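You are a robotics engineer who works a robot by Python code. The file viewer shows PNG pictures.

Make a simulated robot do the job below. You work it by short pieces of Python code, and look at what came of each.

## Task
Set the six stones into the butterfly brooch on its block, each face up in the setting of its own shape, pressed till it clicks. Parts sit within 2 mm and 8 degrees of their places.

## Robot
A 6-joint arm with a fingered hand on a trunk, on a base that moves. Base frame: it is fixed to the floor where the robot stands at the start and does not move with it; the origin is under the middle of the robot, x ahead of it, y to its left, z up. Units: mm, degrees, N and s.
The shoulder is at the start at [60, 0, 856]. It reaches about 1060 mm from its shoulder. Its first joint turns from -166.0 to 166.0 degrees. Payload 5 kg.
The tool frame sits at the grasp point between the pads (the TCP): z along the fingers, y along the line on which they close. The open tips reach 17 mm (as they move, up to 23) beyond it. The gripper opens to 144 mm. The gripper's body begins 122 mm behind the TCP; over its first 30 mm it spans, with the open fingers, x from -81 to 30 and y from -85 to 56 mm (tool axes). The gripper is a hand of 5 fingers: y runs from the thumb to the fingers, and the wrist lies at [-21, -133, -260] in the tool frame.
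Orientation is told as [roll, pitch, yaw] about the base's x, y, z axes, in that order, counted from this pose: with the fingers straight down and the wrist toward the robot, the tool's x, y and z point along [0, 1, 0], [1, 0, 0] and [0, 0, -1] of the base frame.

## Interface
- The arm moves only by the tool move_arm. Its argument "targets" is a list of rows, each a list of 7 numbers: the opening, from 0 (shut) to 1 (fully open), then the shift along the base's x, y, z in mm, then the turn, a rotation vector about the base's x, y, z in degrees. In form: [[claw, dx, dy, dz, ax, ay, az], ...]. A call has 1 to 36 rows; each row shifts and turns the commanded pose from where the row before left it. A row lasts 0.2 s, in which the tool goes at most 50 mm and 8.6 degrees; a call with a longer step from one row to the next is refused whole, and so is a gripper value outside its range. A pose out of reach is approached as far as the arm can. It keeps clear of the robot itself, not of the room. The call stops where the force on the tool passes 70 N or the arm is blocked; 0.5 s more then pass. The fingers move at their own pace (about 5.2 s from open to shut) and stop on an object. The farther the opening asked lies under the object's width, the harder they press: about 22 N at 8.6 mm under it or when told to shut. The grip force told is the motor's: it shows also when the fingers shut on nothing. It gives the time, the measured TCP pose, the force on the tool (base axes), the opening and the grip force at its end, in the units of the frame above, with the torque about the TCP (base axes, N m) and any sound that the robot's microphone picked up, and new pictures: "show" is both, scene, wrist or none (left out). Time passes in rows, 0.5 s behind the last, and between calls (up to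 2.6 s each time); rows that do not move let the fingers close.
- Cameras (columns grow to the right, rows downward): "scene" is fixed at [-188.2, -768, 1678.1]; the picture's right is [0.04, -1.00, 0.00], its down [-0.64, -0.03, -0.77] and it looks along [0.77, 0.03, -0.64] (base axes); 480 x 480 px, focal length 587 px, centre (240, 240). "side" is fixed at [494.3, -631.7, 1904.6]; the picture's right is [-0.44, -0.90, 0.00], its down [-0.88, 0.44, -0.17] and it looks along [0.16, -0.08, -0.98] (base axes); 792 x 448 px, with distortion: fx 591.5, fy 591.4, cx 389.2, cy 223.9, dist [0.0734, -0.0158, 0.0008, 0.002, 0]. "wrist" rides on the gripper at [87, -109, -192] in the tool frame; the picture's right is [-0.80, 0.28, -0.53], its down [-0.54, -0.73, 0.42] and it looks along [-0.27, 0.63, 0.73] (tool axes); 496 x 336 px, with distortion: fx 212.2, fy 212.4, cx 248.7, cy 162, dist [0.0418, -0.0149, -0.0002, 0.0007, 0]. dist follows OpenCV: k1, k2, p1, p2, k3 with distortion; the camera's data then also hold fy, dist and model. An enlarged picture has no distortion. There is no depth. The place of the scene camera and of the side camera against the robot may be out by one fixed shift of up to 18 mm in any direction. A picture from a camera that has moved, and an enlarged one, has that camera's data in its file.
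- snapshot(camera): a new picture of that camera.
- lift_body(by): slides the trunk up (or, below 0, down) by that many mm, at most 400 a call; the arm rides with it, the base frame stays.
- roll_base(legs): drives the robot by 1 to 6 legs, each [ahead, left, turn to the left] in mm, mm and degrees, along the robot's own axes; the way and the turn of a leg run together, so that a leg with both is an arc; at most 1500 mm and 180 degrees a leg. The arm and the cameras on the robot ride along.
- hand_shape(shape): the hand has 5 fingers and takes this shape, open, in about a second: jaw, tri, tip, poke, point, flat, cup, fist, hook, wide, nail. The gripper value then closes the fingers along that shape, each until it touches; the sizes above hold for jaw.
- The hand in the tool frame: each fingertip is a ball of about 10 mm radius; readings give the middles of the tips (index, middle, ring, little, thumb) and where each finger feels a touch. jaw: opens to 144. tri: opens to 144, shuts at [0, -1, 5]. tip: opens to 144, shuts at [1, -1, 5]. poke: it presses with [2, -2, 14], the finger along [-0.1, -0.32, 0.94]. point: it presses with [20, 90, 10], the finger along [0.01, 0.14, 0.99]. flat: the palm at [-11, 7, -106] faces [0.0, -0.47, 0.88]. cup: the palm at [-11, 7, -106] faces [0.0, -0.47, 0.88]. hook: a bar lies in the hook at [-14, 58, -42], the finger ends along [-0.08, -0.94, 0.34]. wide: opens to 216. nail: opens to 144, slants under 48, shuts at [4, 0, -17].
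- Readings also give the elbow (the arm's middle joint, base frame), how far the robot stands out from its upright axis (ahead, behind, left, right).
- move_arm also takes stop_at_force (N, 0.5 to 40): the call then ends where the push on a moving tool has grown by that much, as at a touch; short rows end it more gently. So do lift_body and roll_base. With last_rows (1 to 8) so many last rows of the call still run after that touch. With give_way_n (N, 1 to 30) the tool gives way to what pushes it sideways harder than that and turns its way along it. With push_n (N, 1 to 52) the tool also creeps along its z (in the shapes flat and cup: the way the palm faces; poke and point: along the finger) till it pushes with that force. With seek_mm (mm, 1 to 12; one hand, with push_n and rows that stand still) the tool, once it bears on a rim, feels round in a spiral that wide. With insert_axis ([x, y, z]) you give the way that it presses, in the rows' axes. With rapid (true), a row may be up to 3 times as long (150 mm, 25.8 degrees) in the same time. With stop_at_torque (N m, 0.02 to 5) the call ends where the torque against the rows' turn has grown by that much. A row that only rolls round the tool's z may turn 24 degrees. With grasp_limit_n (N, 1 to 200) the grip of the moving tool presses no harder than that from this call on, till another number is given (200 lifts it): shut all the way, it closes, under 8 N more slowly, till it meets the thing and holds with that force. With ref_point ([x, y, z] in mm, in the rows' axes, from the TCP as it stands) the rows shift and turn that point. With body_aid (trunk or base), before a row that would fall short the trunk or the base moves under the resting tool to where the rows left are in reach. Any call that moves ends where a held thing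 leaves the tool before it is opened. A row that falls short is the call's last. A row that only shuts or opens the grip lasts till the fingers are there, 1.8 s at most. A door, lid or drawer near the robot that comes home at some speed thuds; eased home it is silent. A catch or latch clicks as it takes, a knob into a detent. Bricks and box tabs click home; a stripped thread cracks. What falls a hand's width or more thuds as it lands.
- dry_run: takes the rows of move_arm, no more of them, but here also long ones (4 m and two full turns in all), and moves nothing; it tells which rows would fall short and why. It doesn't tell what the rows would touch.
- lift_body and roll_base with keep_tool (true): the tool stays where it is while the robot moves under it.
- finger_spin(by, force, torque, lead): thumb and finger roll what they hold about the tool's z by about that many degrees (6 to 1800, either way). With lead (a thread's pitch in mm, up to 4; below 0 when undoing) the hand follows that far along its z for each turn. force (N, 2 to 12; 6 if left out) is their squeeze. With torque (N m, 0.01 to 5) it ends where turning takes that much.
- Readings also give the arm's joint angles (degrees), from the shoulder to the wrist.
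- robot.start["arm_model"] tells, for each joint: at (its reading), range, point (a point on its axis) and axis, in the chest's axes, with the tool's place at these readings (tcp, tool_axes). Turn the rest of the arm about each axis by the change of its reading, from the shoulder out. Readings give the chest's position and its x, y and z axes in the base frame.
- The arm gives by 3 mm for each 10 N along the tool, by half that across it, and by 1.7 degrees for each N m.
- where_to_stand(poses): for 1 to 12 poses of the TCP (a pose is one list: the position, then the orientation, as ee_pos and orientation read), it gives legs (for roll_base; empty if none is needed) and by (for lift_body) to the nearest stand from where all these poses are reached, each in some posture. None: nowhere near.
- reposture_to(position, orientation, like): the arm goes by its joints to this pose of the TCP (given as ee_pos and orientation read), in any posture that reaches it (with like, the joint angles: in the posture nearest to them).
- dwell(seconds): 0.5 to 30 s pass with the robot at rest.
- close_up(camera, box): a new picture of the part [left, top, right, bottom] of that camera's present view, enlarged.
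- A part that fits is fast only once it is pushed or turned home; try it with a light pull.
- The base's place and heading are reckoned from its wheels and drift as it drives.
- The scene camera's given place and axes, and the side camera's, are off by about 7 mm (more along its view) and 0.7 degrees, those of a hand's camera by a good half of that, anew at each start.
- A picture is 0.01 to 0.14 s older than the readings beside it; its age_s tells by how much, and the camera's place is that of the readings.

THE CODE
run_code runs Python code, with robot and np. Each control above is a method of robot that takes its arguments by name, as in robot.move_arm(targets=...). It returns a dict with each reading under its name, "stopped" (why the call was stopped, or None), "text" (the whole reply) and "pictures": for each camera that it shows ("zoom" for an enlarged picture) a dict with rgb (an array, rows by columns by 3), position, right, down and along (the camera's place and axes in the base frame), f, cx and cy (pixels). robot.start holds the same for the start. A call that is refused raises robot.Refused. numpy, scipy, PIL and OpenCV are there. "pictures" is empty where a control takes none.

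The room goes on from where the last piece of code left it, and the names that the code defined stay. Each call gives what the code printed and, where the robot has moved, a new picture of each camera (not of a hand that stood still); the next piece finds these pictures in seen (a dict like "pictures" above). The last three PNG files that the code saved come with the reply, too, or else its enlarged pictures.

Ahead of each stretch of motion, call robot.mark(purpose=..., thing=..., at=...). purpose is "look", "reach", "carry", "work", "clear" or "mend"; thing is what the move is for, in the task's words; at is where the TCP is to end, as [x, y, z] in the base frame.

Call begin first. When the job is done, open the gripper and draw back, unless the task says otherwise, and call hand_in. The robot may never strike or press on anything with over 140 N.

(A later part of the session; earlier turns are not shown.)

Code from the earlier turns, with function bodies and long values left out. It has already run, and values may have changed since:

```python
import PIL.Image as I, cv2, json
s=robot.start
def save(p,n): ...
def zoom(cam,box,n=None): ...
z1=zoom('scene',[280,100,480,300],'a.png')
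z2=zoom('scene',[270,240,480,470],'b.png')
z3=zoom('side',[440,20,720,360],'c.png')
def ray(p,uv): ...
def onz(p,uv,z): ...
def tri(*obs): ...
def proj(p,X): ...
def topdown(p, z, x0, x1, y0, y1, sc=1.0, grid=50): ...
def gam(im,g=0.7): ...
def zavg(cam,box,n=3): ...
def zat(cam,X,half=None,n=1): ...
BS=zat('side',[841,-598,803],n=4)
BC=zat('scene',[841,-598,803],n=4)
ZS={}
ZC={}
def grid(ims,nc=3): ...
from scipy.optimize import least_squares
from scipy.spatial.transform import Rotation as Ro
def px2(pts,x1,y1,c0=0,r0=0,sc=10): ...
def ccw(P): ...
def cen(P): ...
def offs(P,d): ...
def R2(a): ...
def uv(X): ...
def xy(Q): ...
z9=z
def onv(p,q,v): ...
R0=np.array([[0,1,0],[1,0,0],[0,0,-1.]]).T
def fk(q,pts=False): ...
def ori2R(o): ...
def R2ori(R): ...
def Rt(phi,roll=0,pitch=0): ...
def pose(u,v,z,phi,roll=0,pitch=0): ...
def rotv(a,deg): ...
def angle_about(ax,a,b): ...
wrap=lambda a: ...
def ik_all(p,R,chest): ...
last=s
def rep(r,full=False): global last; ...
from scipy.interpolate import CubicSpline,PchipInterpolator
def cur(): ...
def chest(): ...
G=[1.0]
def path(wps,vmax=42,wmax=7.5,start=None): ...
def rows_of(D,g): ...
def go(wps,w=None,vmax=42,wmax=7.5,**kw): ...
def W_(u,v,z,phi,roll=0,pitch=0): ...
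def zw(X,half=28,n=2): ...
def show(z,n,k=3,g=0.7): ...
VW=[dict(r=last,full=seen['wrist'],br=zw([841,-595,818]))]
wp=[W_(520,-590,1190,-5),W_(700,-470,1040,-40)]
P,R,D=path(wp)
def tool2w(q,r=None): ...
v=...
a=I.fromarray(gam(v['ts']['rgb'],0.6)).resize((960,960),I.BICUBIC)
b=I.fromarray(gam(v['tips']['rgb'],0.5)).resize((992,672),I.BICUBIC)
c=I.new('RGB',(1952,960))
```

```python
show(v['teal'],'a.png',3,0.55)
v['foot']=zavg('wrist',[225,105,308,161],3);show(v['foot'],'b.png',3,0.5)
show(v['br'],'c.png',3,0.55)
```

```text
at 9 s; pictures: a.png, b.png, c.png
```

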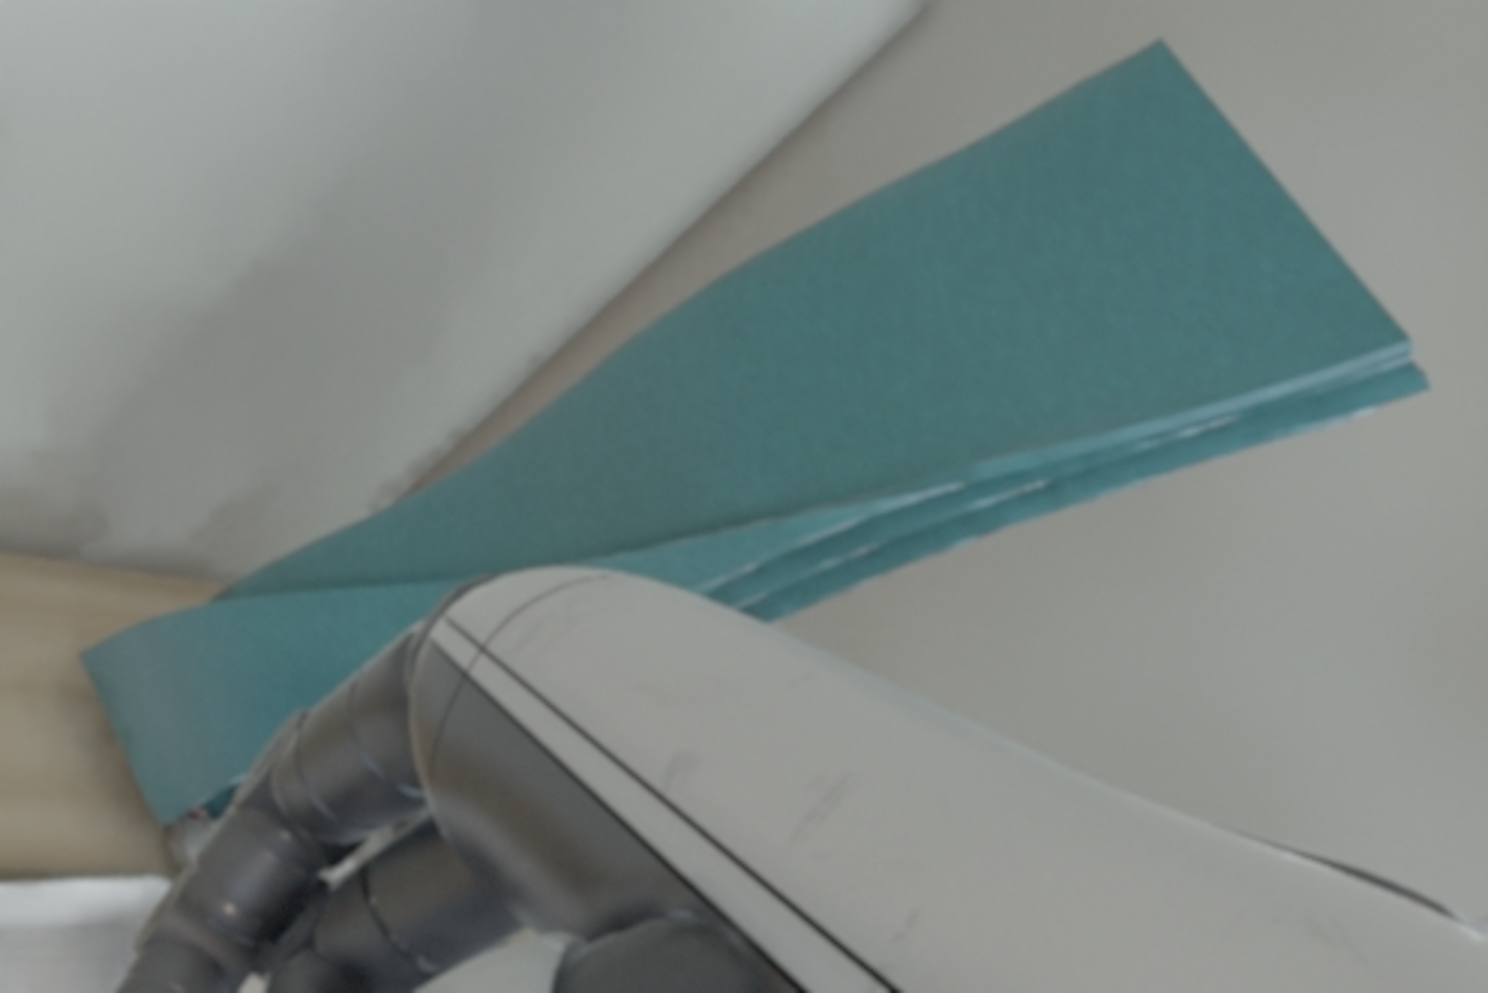

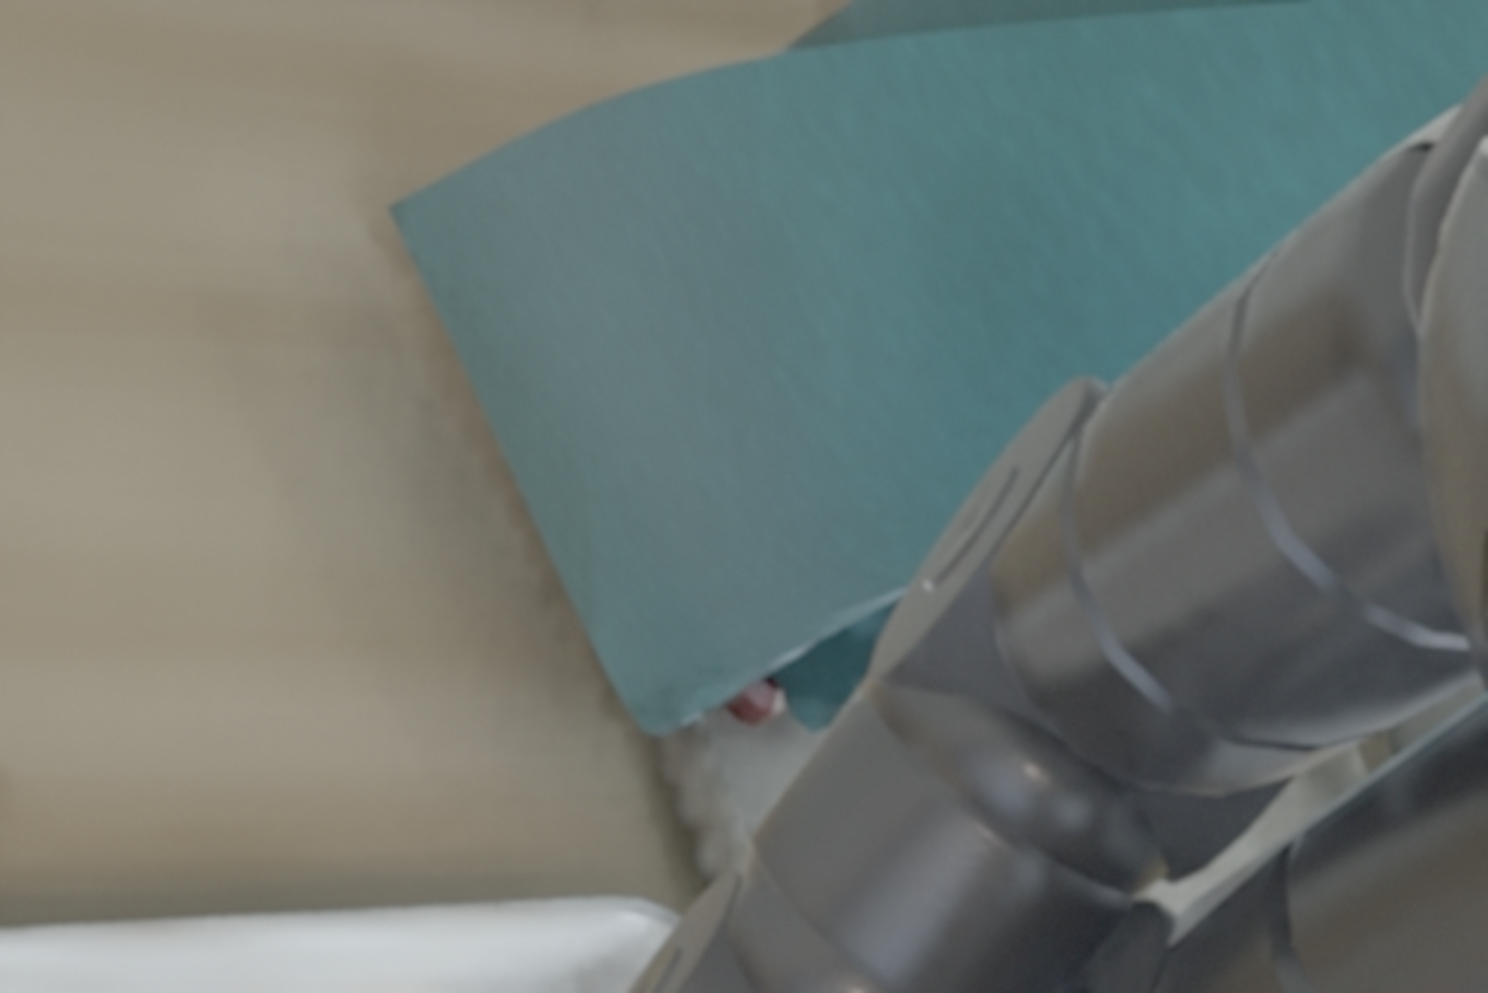

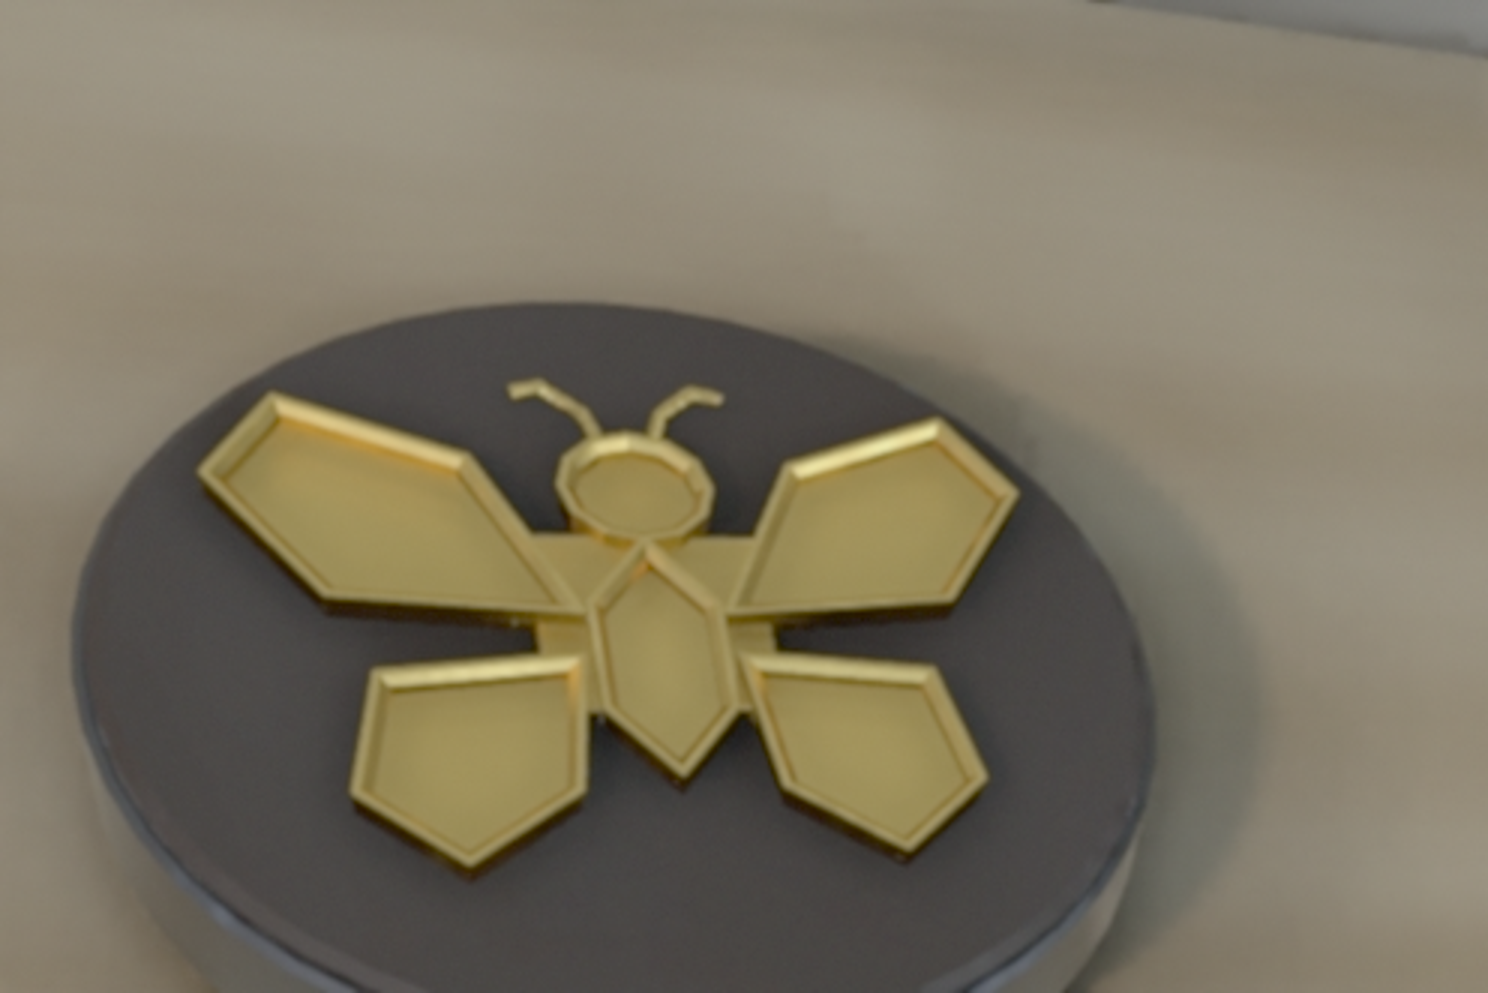

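```python
for z in (795,800,805): print('red',uv(onz(v['foot'],(755/3,700/3),z)),'fold1',uv(onz(v['foot'],(660/3,735/3),z)),'fold2',uv(onz(v['foot'],(815/3,730/3),z)),'back',uv(onz(v['foot'],(390/3,208/3),z)))
wp=[W_(770,-570,910,-95)]
P,R,D=path(wp);print(len(D),ik_all(P[-1],R[-1],chest()))
go(wp)
v=dict(r=last,full=robot.snapshot(camera='wrist')['pictures']['wrist']);VW.append(v)
show(v['full'],'a.png',3,0.6)
```

```text
red [ 917.06 -787.47  795.  ] fold1 [ 910.14 -762.3   795.  ] fold2 [ 910.93 -799.37  795.  ] back [1017.41 -742.27  795.  ]
red [ 914.32 -782.3   800.  ] fold1 [ 907.48 -757.41  800.  ] fold2 [ 908.25 -794.06  800.  ] back [1013.53 -737.61  800.  ]
red [ 911.57 -777.13  805.  ] fold1 [ 904.81 -752.53  805.  ] fold2 [ 905.58 -788.76  805.  ] back [1009.65 -732.96  805.  ]
9 [array([ 32.33,  27.21,  94.57, 154.76, -67.83, -60.05]), array([ 32.33,  27.21,  94.57, -62.42,  67.82,  82.78])]
t 11.9 stop None | uv [ 767.4  -568.16  908.1 ] phi -95.4 ori [-0.1, -0.1, -109.9] F [-0.5, 0.6, -1.4] w 31.5 gf 0.0
    {"joints allow a turn about the tool's z of": [90.0, -50.0]}
at 12 s; pictures: scene, wrist, side, a.png
```

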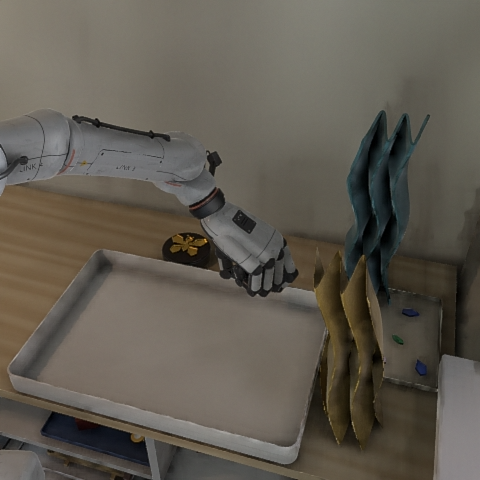

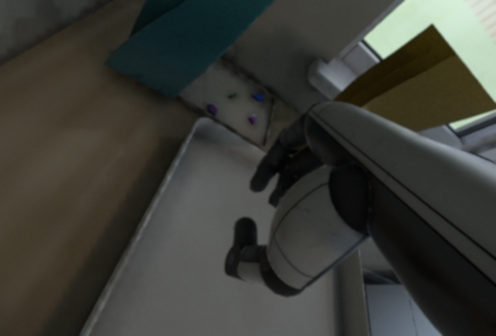

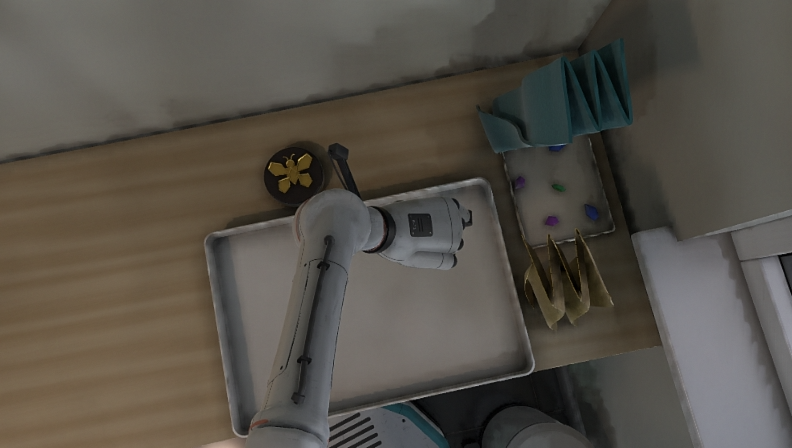

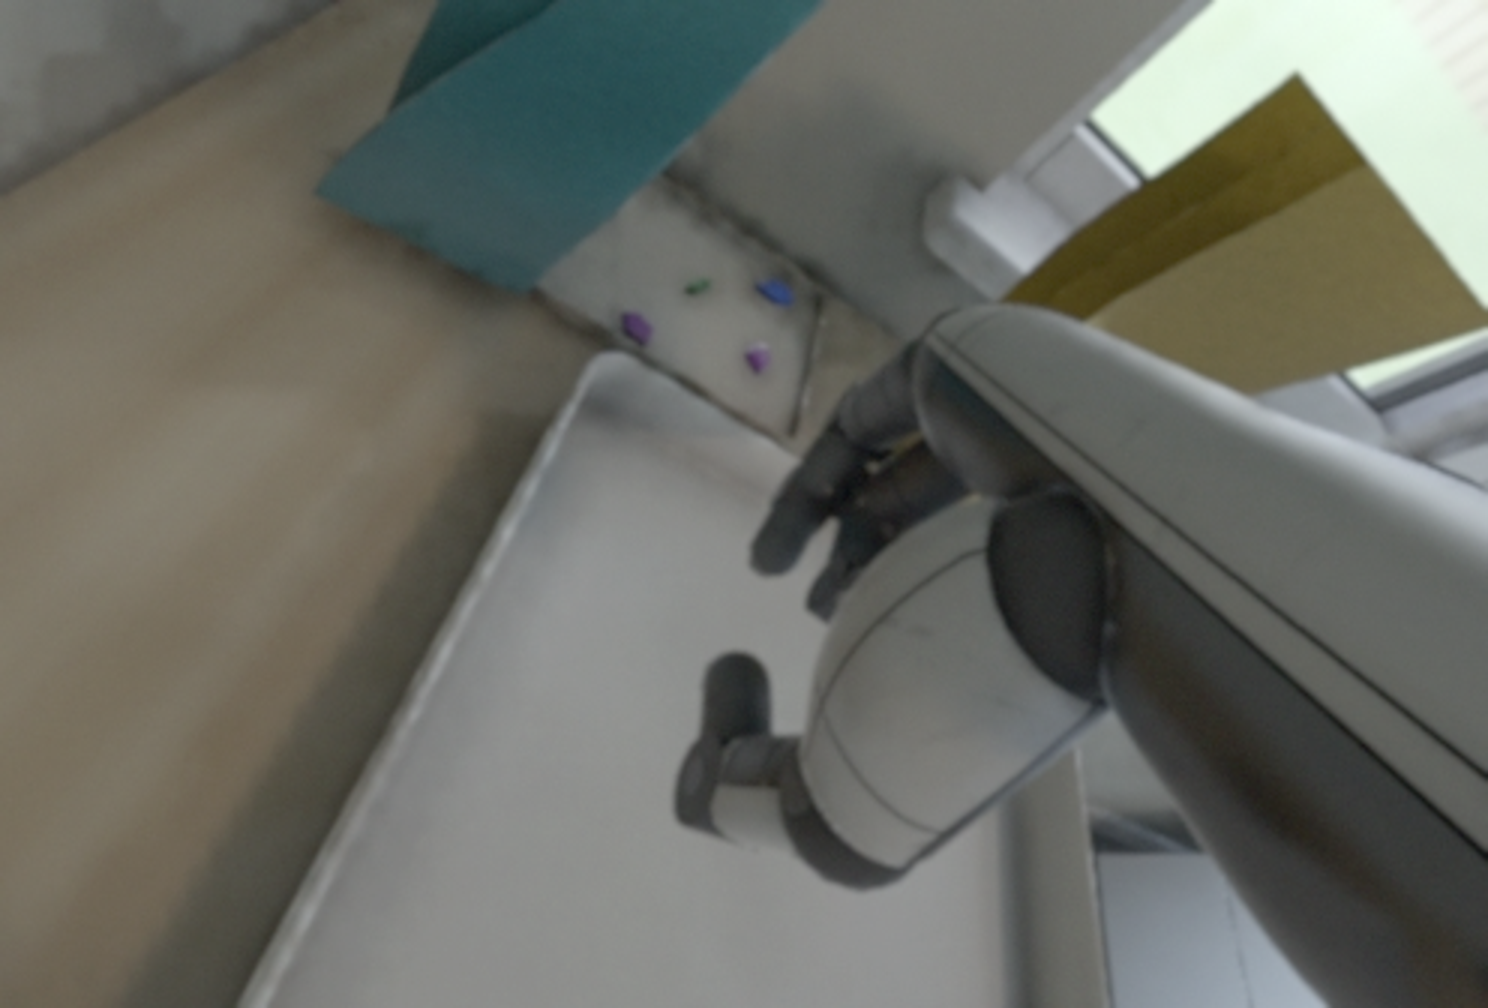

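```python
v['st']=zavg('wrist',[195,78,278,134],4);show(v['st'],'a.png',3,0.5)
v['tray']=zavg('wrist',[95,20,300,158],3);show(v['tray'],'b.png',3,0.5)
v['yel']=zavg('wrist',[300,10,496,142],2)
v['hs']=zavg('scene',[140,120,320,300],2);v['hd']=zavg('side',[280,135,500,280],2)
show(v['hd'],'c.png',2)
```

```text
at 12 s; pictures: a.png, b.png, c.png
```

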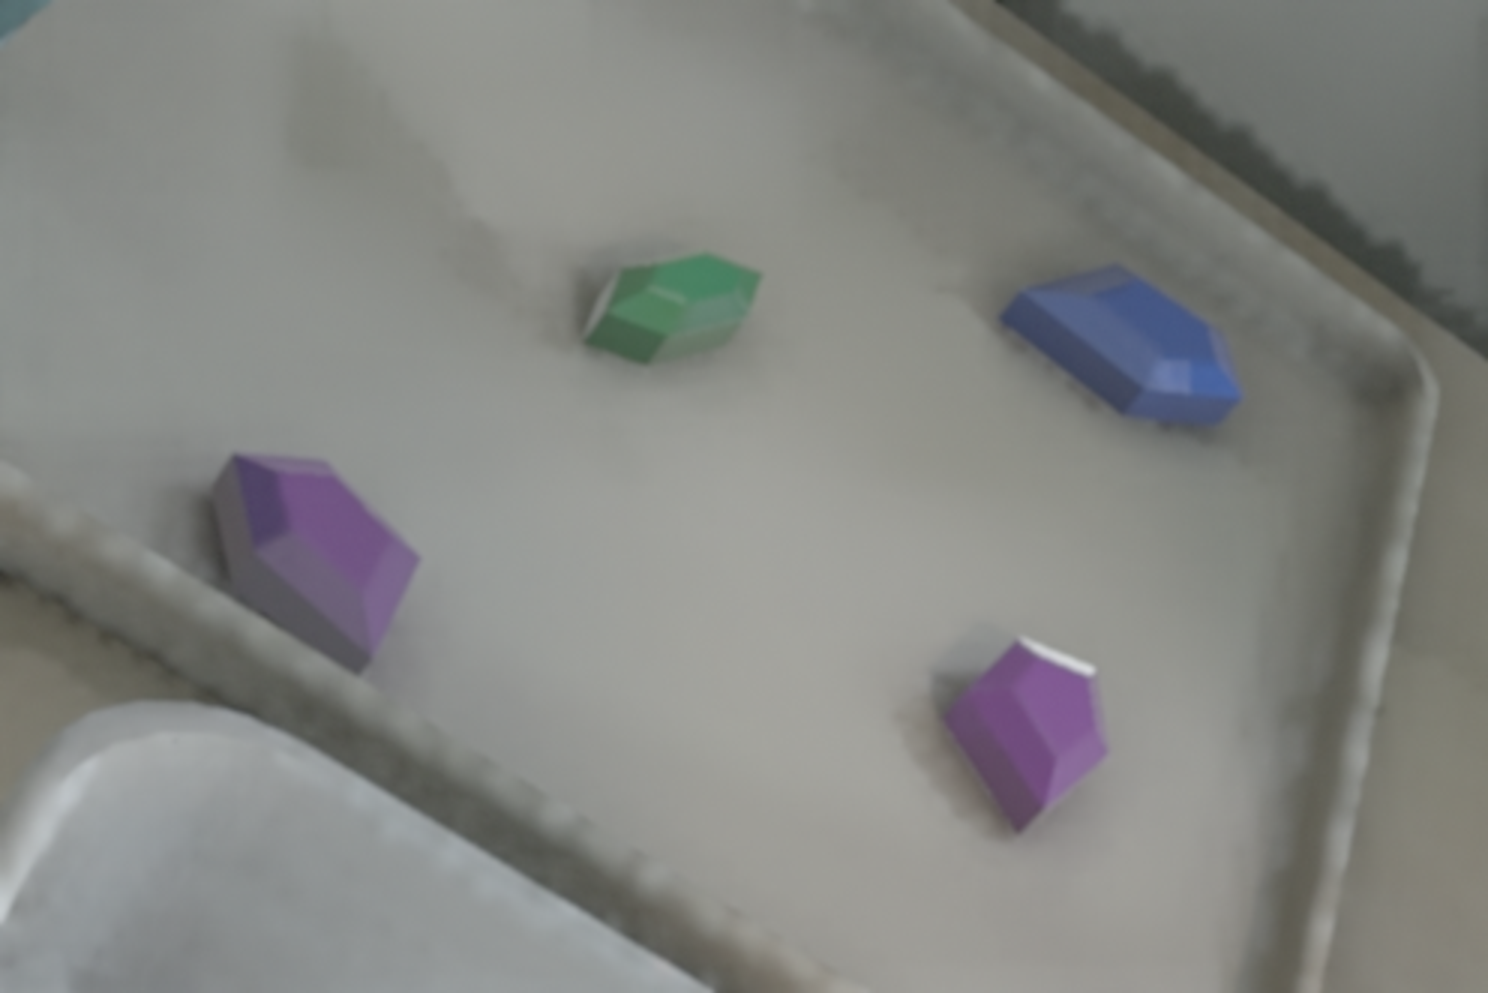

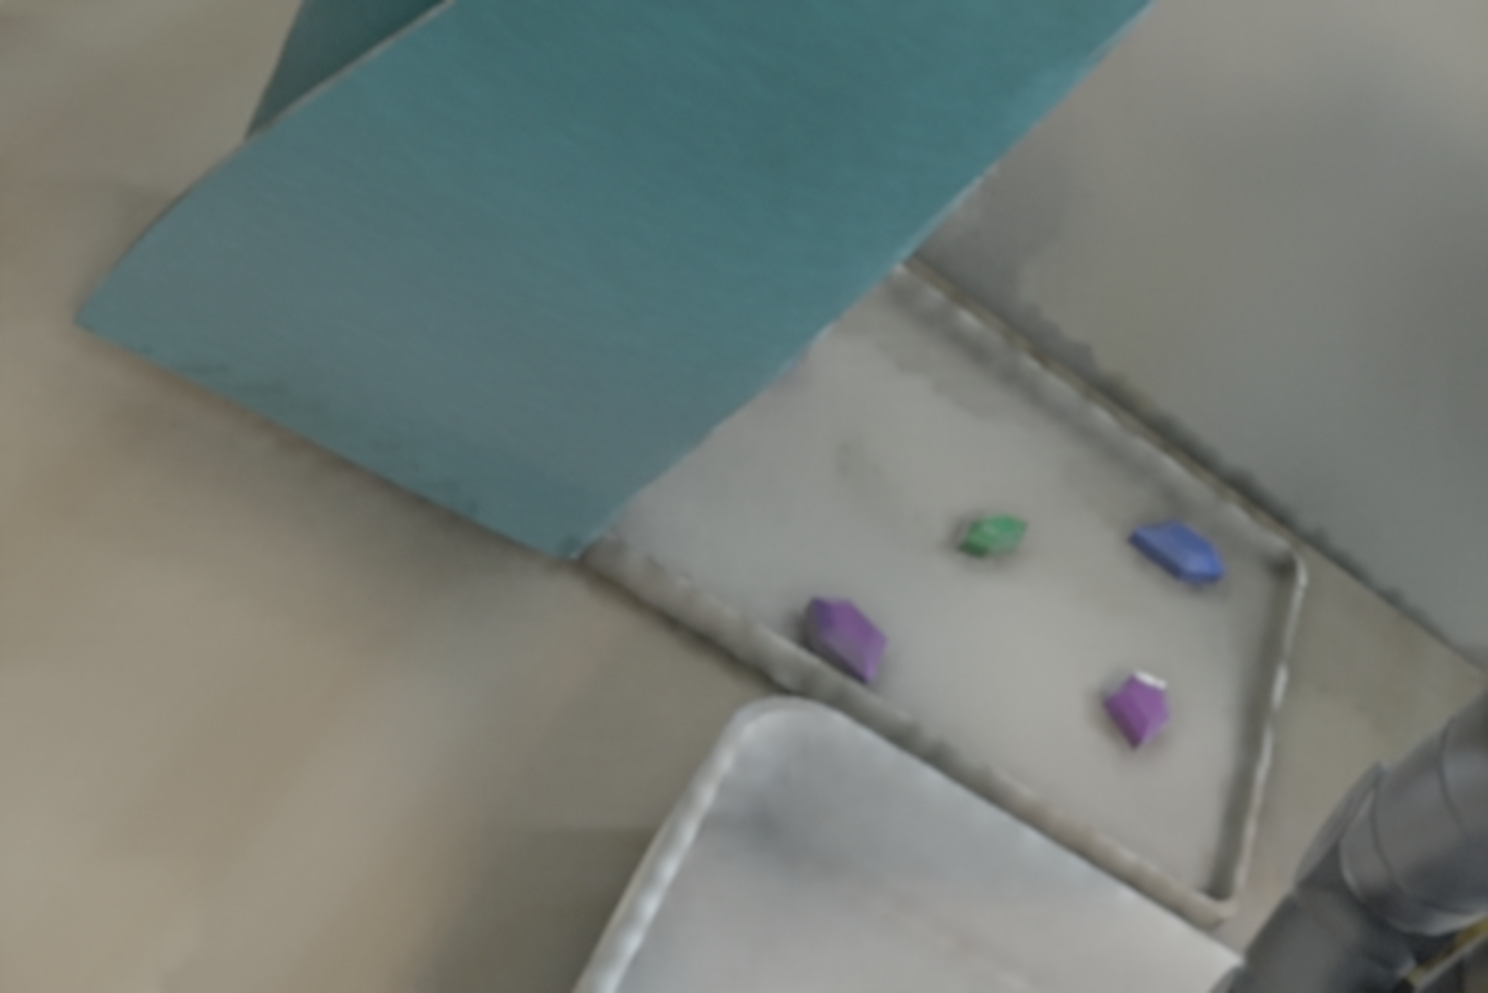

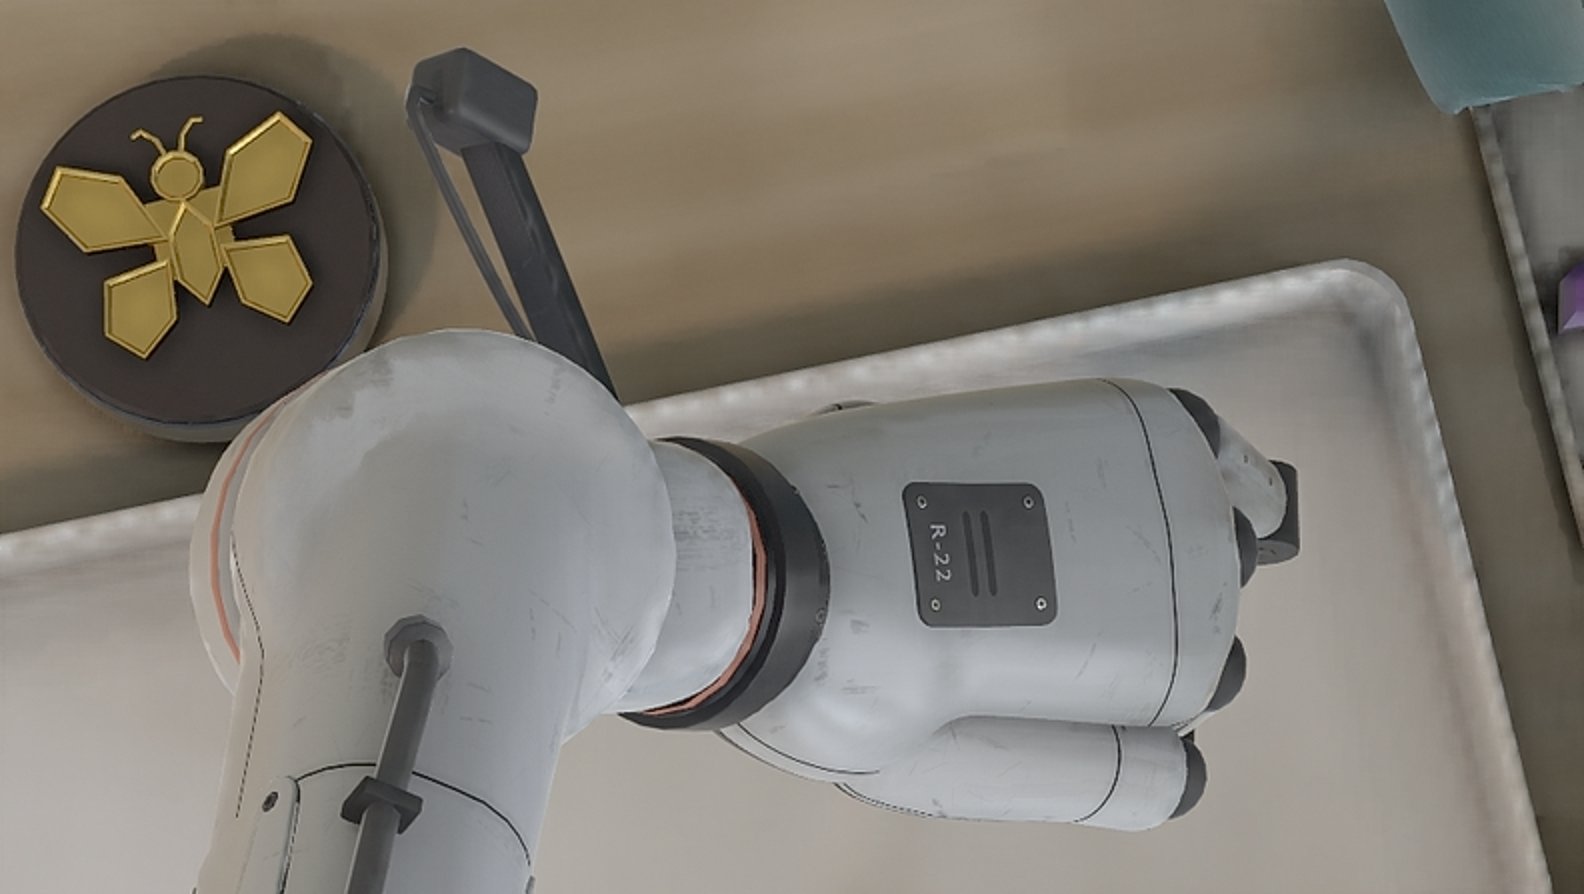

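```python
show(v['hs'],'a.png',2.5);show(VW[0]['br'],'b.png',3,0.55);zz=zavg('side',[490,120,630,260],2);show(zz,'c.png',2,0.55)
```

```text
at 12 s; pictures: a.png, b.png, c.png
```

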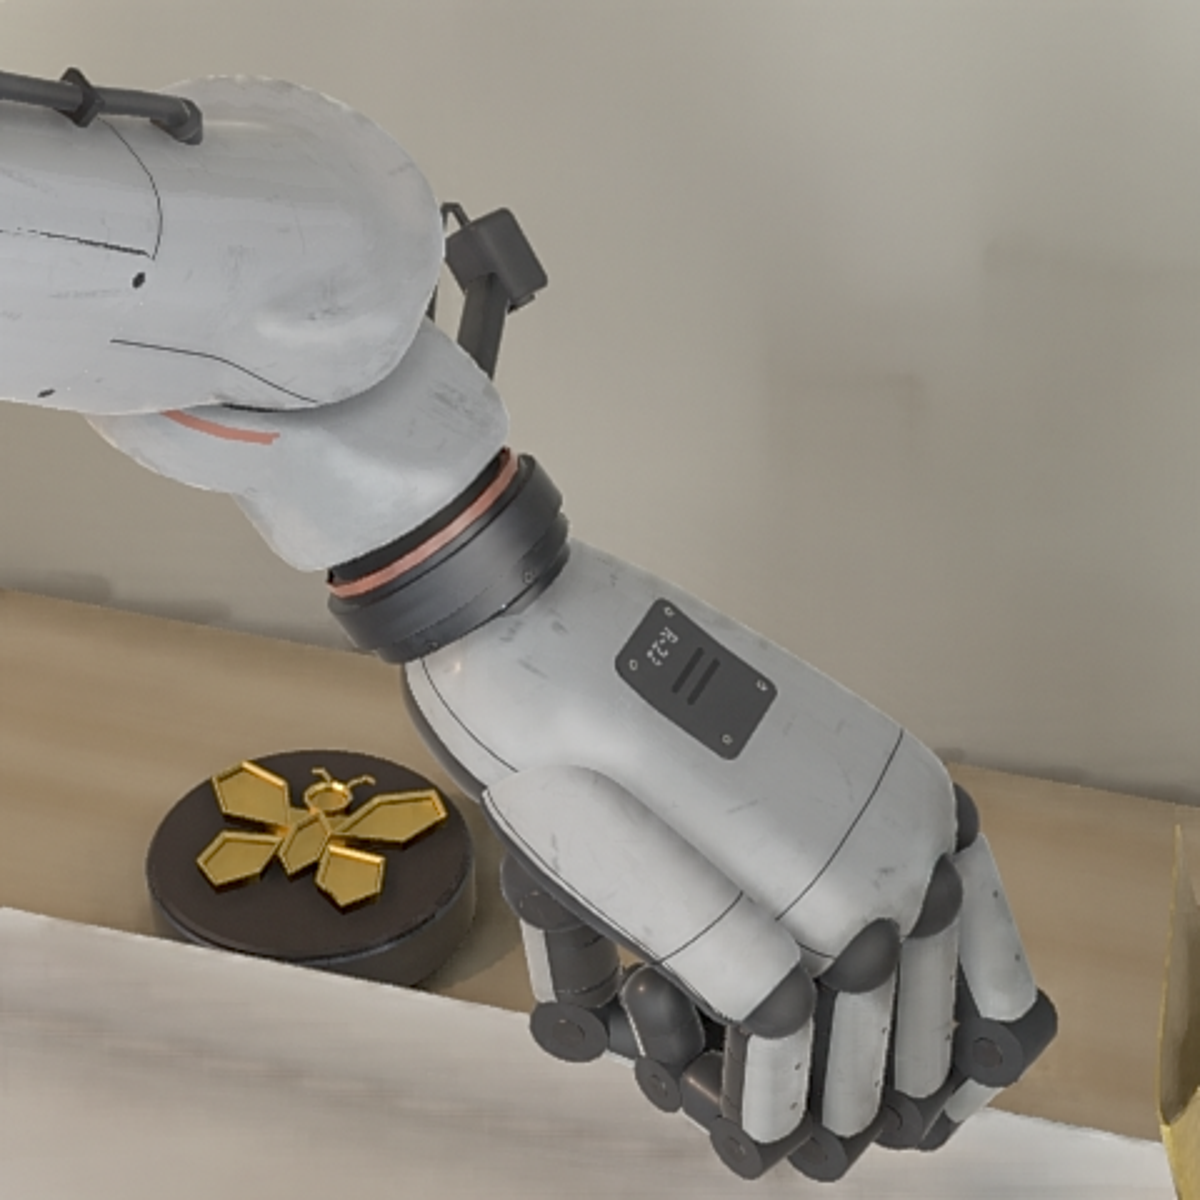

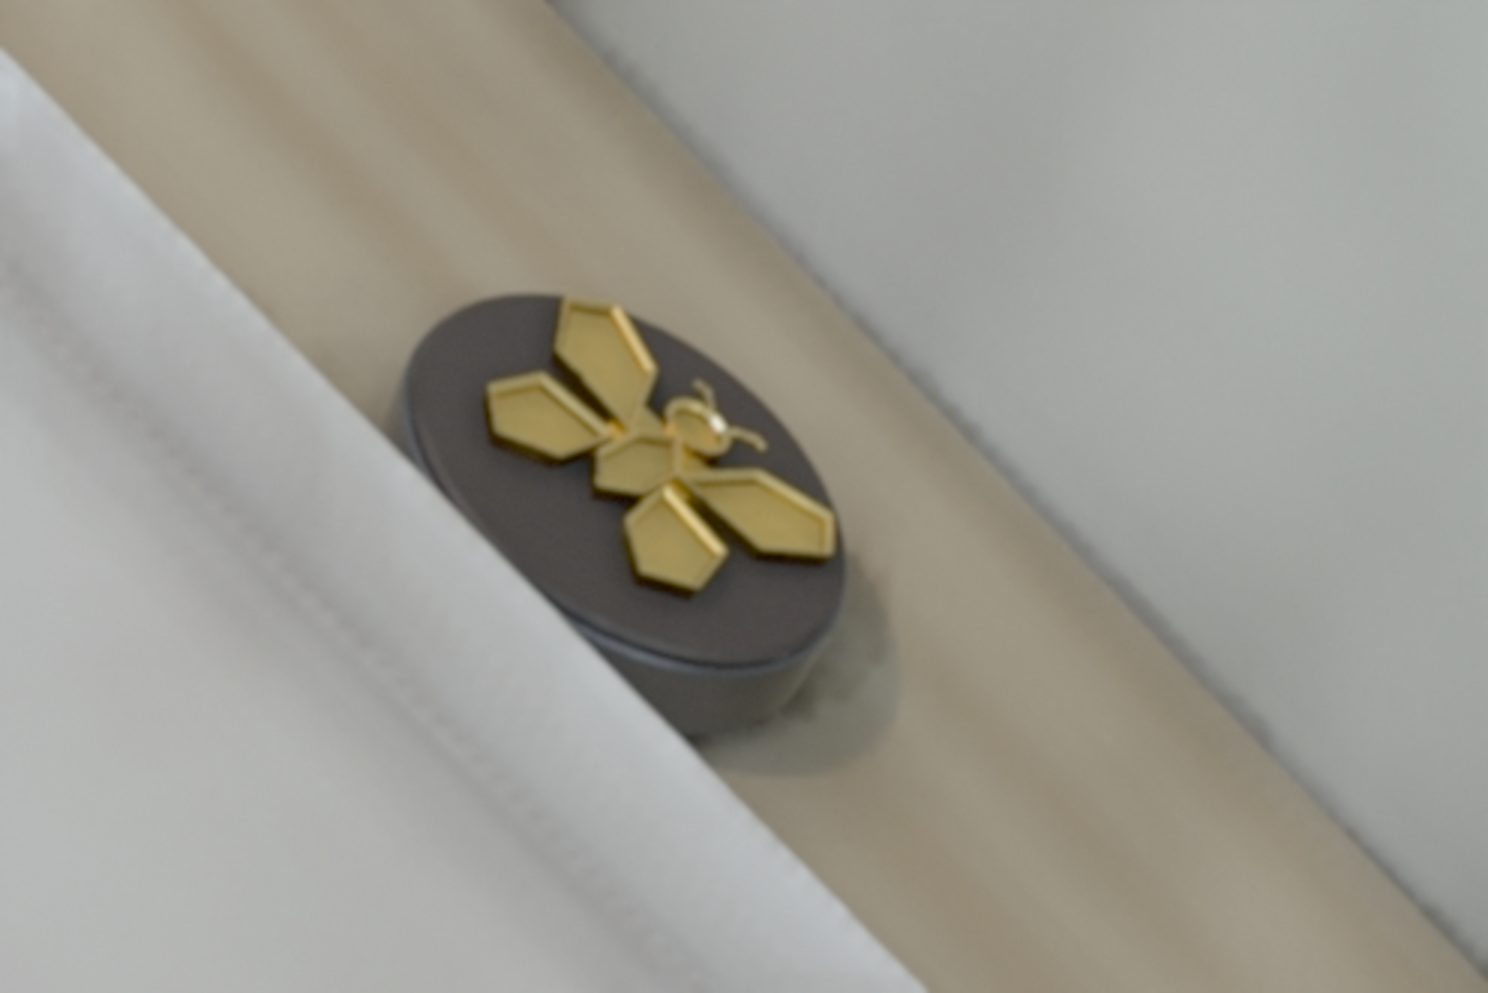

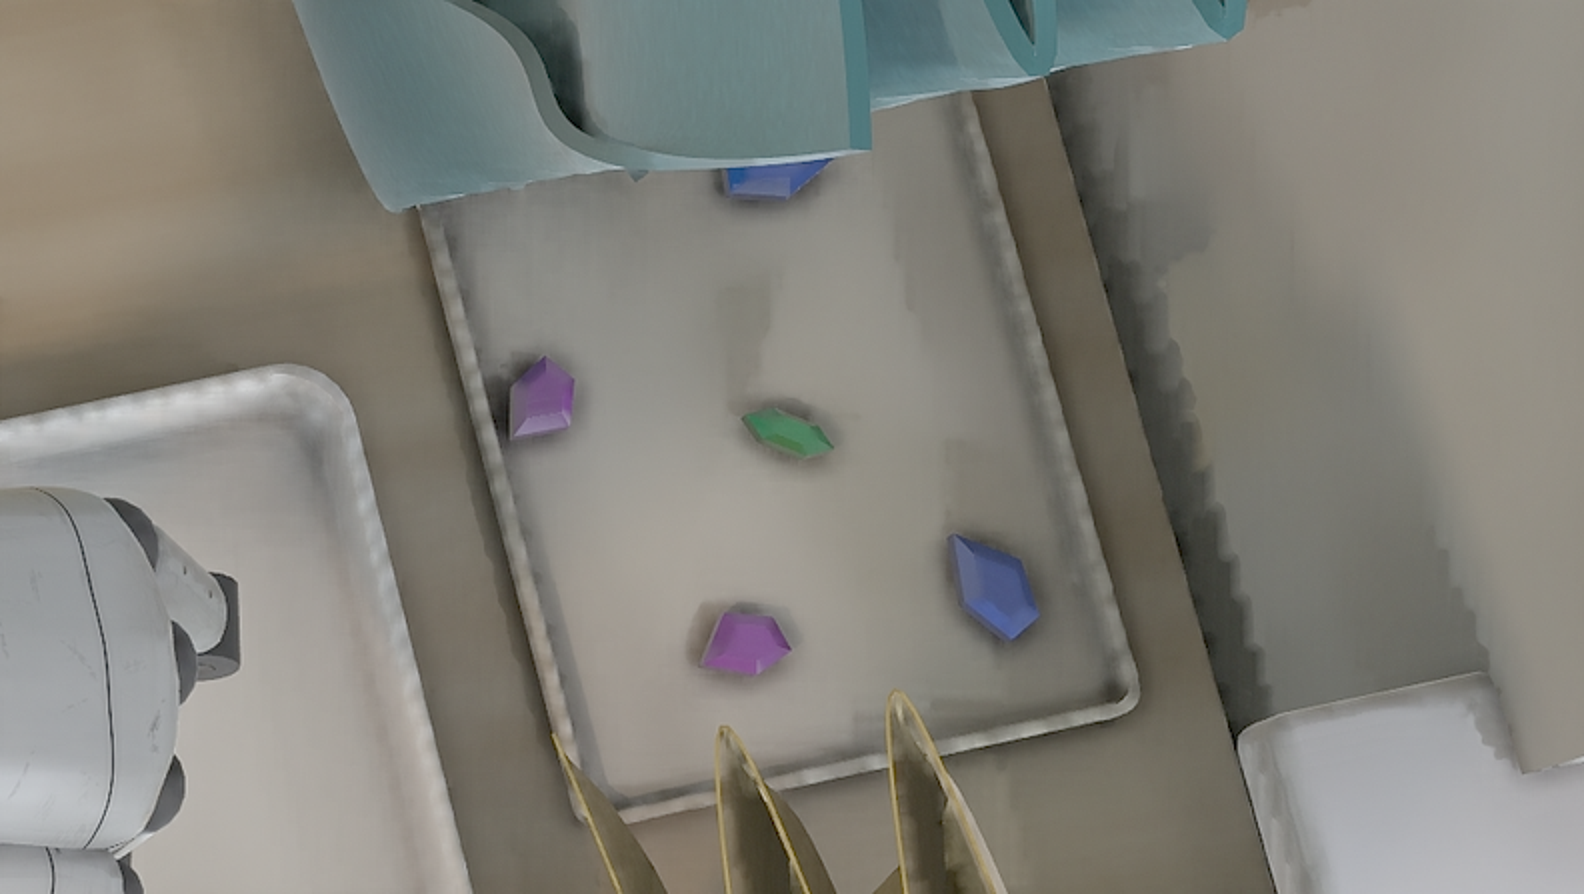

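```python
OBS=[] # (cam, pose idx, pic, uv, point name, sigma px)
def ob(cam,i,pic,q,name,k=1,sg=0.7): OBS.append((cam,i,pic,(np.array(q,float)+0.5)/k-0.5 if k!=1 else np.array(q,float),name,sg))
bn=['UL1','UL2','UL3','UL4','UR1','UR2','UR3','UR4','LL1','LL2','LL3','LL4','LR1','LR2','LR3','LR4','tail']
sd=[(388,289),(223,172),(122,270),(187,463),(720,360),(919,318),(971,449),(835,597),(202,573),(133,731),(213,851),(353,781),(777,691),(777,866),(656,944),(556,823),(458,785)]
sc_=[(396,322),(234,208),(131,305),(195,489),(722,386),(921,343),(973,472),(839,619),(210,597),(140,752),(220,873),(359,804),(779,712),(779,886),(660,963),(561,845),(464,806)]
w1_=[(468,453),(272,392),(197,472),(323,598),(785,464),(937,419),(1020,492),(952,602),(370,667),(350,793),(470,869),(587,791),(935,665),(989,776),(908,852),(783,788),(684,779)]
w0_=[(657,368),(622,307),(566,296),(555,347),(757,470),(833,513),(834,558),(757,552),(545,371),(487,381),(489,423),(556,458),(728,550),(694,590),(637,571),(624,520),(594,485)]
PT={}
for n,a_,b_,c_,d_ in zip(bn,sd,sc_,w1_,w0_):
    A=[*px2([a_],895,-545)[0],803];B=[*px2([b_],895,-550)[0],803];n='B'+n
    PT[n]=np.array(A)+[0,0,15]
    ob('side',None,BS,proj(BS,A)[0],n);ob('scene',None,BC,proj(BC,B)[0],n);ob('wrist',1,VW[1]['br'],c_,n,3);ob('wrist',0,VW[0]['br'],d_,n,3)
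def stp(n,k,sp,x1,y1,c0,r0,scp,wp):
    A=[*px2([sp],x1,y1,c0,r0)[0],782];n='S'+n;PT[n]=np.array(A)+[0,0,15]
    ob('side',None,ZS[k],proj(ZS[k],A)[0],n)
    if scp: ob('scene',None,ZC[k],proj(ZC[k],[*px2([scp],x1,y1,c0,r0)[0],782])[0],n)
    if wp: ob('wrist',2,VW[2]['st'],wp,n,3,1)
for j,(a_,b_,c_) in enumerate([((213,60),(239,30),(1020,291)),((355,219),(382,188),(1116,264)),((320,395),(346,362),(1221,331)),((214,419),(240,387),(1241,398)),((142,259),(169,229),(1143,388))]): stp('b%d'%j,'blue1',a_,546,-1053,0,0,b_,c_)
for j,(a_,b_,c_) in enumerate([((868,221),(897,193),(1019,637)),((869,334),(899,308),(1095,668)),((742,351),None,(1109,748))]): stp('p%d'%j,'purple1',a_,564,-976,500,0,b_,c_)
for j,(a_,b_,c_) in enumerate([((1340,371),(1366,345),(762,275)),((1152,158),(1179,134),(620,272))]): stp('g%d'%j,'green',a_,616,-1021,1000,0,b_,c_)
for j,(a_,c_) in enumerate([((206,679),(255,550)),((332,643),(236,454)),((375,749),(325,462)),((297,869),(421,559))]): stp('q%d'%j,'purple2',a_,658,-957,0,500,None,c_)
for j,(a_,b_) in enumerate([((561,792),(583,780)),((716,882),(738,866))]): stp('c%d'%j,'blue2',a_,693,-1060,500,500,b_,None)
for j,(a_,b_,c_,d_) in enumerate([((949,251),(1028,502),(762,685),None),((1019,288),(1041,604),(727,739),(856,577)),((979,359),(935,605),(633,664),(755,549)),((906,322),(921,501),(669,610),None)]):
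    n='H%d'%j;PT[n]=np.array([-15,0,-150.])
    ob('side',1,VW[1]['hd'],a_,n,2,0.5);ob('side',2,VW[2]['hd'],b_,n,2,.5);ob('scene',2,VW[2]['hs'],c_,n,2.5,.5)
    if d_: ob('scene',1,VW[1]['hs'],d_,n,2.5,.7)
PT['Hth']=np.array([3.5,-26.5,-18.]);PT['Hix']=np.array([3.6,25.8,-16.1])
PRI={'Hth':(PT['Hth'].copy(),1.0),'Hix':(PT['Hix'].copy(),1.0)}
ob('wrist',1,VW[1]['tips'],(422,523),'Hth',2,3);ob('wrist',1,VW[1]['tips'],(528,153),'Hix',2,3);ob('scene',1,VW[1]['ts'],(458,538),'Hth',2,3)
for n,L in {'Xtb':[('side',None,z9,(505,357),2),('wrist',1,VW[1]['foot'],(390,208),3),('wrist',2,VW[2]['tray'],(74,320),3)],
 'Xtf':[('side',None,z9,(821,488),2),('scene',None,z1,(197,96),1),('wrist',1,VW[1]['teal'],(1408,341),3)],
 'Xtk':[('side',None,z9,(803,193),2),('scene',None,z1,(247,25),1),('wrist',1,VW[1]['teal'],(1162,39),3)],
 'Xyt':[('side',None,z3,(441,282),1),('scene',None,z2,(139,9),1),('wrist',2,VW[2]['full'],(1297,73),3)]}.items():
    PT[n]=tri(*[(l[2],np.array(l[3])/l[4]) for l in L])[0]
    for l in L: ob(l[0],l[1],l[2],l[3],n,l[4],1.5)
CAL={'side':np.zeros(6),'scene':np.zeros(6),'wrist':np.zeros(6)}
def camR(p): return np.stack([p['right'],p['down'],p['along']],1)
def orth(M): u,_,vt=np.linalg.svd(M);return u@vt
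WCR=orth(sum(ori2R(v['r']['orientation']).T@camR(v['full']) for v in VW));WCP=np.mean([ori2R(v['r']['orientation']).T@(v['full']['position']-v['r']['ee_pos']) for v in VW],0)
print([ori2R(v['r']['orientation']).T@(v['full']['position']-v['r']['ee_pos']) for v in VW])
def dR(a): return Ro.from_rotvec(np.radians(a)).as_matrix()
def tpose(r,e=np.zeros(6)): return np.array(r['ee_pos'])+e[:3],dR(e[3:])@ori2R(r['orientation'])
def fix(p,cam,T=None,cal=None):
    c=(cal or CAL)[cam];q=dict(p)
    if cam=='wrist':
        tp,tR=T or tpose(last);pos=tp+tR@(WCP+c[:3]);R=tR@dR(c[3:])@WCR
    else: pos=p['position']+c[:3];R=dR(c[3:])@orth(camR(p))
    q['position']=pos;q['right'],q['down'],q['along']=R.T;return q
PE={}
def bundle():
    names=list(PT);nP=len(VW)
    x0=np.r_[CAL['side'],CAL['scene'],CAL['wrist'],np.concatenate([PE.get(i,np.zeros(6)) for i in range(nP)]),np.concatenate([PT[n] for n in names])]
    groups={}
    for o in OBS: groups.setdefault((o[0],o[1],id(o[2])),[]).append(o)
    def un(x): return {'side':x[:6],'scene':x[6:12],'wrist':x[12:18]},x[18:18+6*nP].reshape(-1,6),dict(zip(names,x[18+6*nP:].reshape(-1,3)))
    def f(x,vb=False):
        cal,pe,pt=un(x);res=[]
        for (cam,i,_),L in groups.items():
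            T=tpose(VW[i]['r'],pe[i]) if i is not None else None
            X=np.array([T[0]+T[1]@pt[o[4]] if o[4][0]=='H' else pt[o[4]] for o in L])
            e=(proj(fix(L[0][2],cam,T,cal),X)-np.array([o[3] for o in L]))/np.array([o[5] for o in L])[:,None];res.append(e.ravel())
            if vb:
                for o,ee in zip(L,e):
                    if np.linalg.norm(ee)>2.5: print('  out',cam,i,o[4],ee)
        m=(cal['side'][:3]+cal['scene'][:3])/2
        res+=[m/12,(cal['side'][:3]-cal['scene'][:3])/7,cal['side'][3:]/.5,cal['scene'][3:]/.5,cal['wrist'][:3]/3,cal['wrist'][3:]/.3,(pe[:,:3]/.5).ravel(),(pe[:,3:]/.07).ravel()]
        for c in 'BS':
            z=np.array([pt[n][2] for n in names if n[0]==c]);res.append((z-z.mean())/.1)
        for n,(p0,sg) in PRI.items(): res.append((pt[n]-p0)/sg)
        return np.concatenate(res)
    r=least_squares(f,x0,loss='soft_l1',f_scale=2,x_scale='jac');cal,pe,pt=un(r.x);f(r.x,True)
    CAL.update(cal);PT.update(pt);PE.update(dict(enumerate(pe)))
    print('cost',r.cost,len(r.fun)-len(x0));print(CAL);print(pe)
bundle()
for n in PT:
    if n[0] in 'HX' or n in('Btail','BUL3','BUR3','Sb0','Sp0','Sg0','Sq0','Sc0'): print(n,PT[n] if n[0]=='H' else uv(PT[n]))
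```

```text
[array([  87.42, -109.03, -192.06]), array([  88.5 , -108.84, -192.02]), array([  88.92, -109.18, -192.35])]
  out wrist 0 BUL2 [-2.33 -1.31]
  out wrist 0 BLL3 [2.54 3.46]
  out wrist 2 Sg1 [-4.52 12.82]
  out side None Xyt [-1.25 -4.96]
  out scene None Xyt [3.01 0.11]
  out wrist 2 Xyt [ 1.63 19.56]
cost 126.98593952016407 186
{'side': array([-9.17, 11.46,  7.48,  0.14,  0.39, -0.14]), 'scene': array([-15.57,  16.03,  10.61,   0.35,  -0.41,  -0.07]), 'wrist': array([ 0.15,  3.73,  2.01, -0.07, -0.1 ,  0.56])}
[[ 0.21 -0.22  0.1  -0.04 -0.04 -0.  ]
 [-0.18  0.32 -0.06  0.06  0.04 -0.04]
 [-0.01 -0.11 -0.06 -0.05 -0.02  0.02]]
BUL3 [ 953.29 -317.05  832.22]
BUR3 [ 957.14 -402.02  832.24]
Btail [ 912.65 -361.36  832.22]
Sb0 [ 768.1  -887.38  810.47]
Sp0 [ 754.96 -828.62  810.48]
Sg0 [ 800.33 -859.55  810.47]
Sq0 [ 839.64 -771.2   810.47]
Sc0 [ 883.39 -849.32  810.46]
H0 [  -4.7    -0.8  -160.75]
H1 [ -29.02   -0.9  -160.94]
H2 [ -28.95  -26.42 -177.6 ]
H3 [  -4.57  -26.69 -177.68]
Hth [  3.15 -27.04 -18.02]
Hix [  3.33  25.8  -16.23]
Xtb [1001.45 -732.59  811.72]
Xtf [ 784.97 -726.76 1244.68]
Xtk [ 888.89 -746.69 1245.34]
Xyt [ 715.48 -687.3  1086.56]
at 12 s; pictures: none, as the robot has not moved
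```

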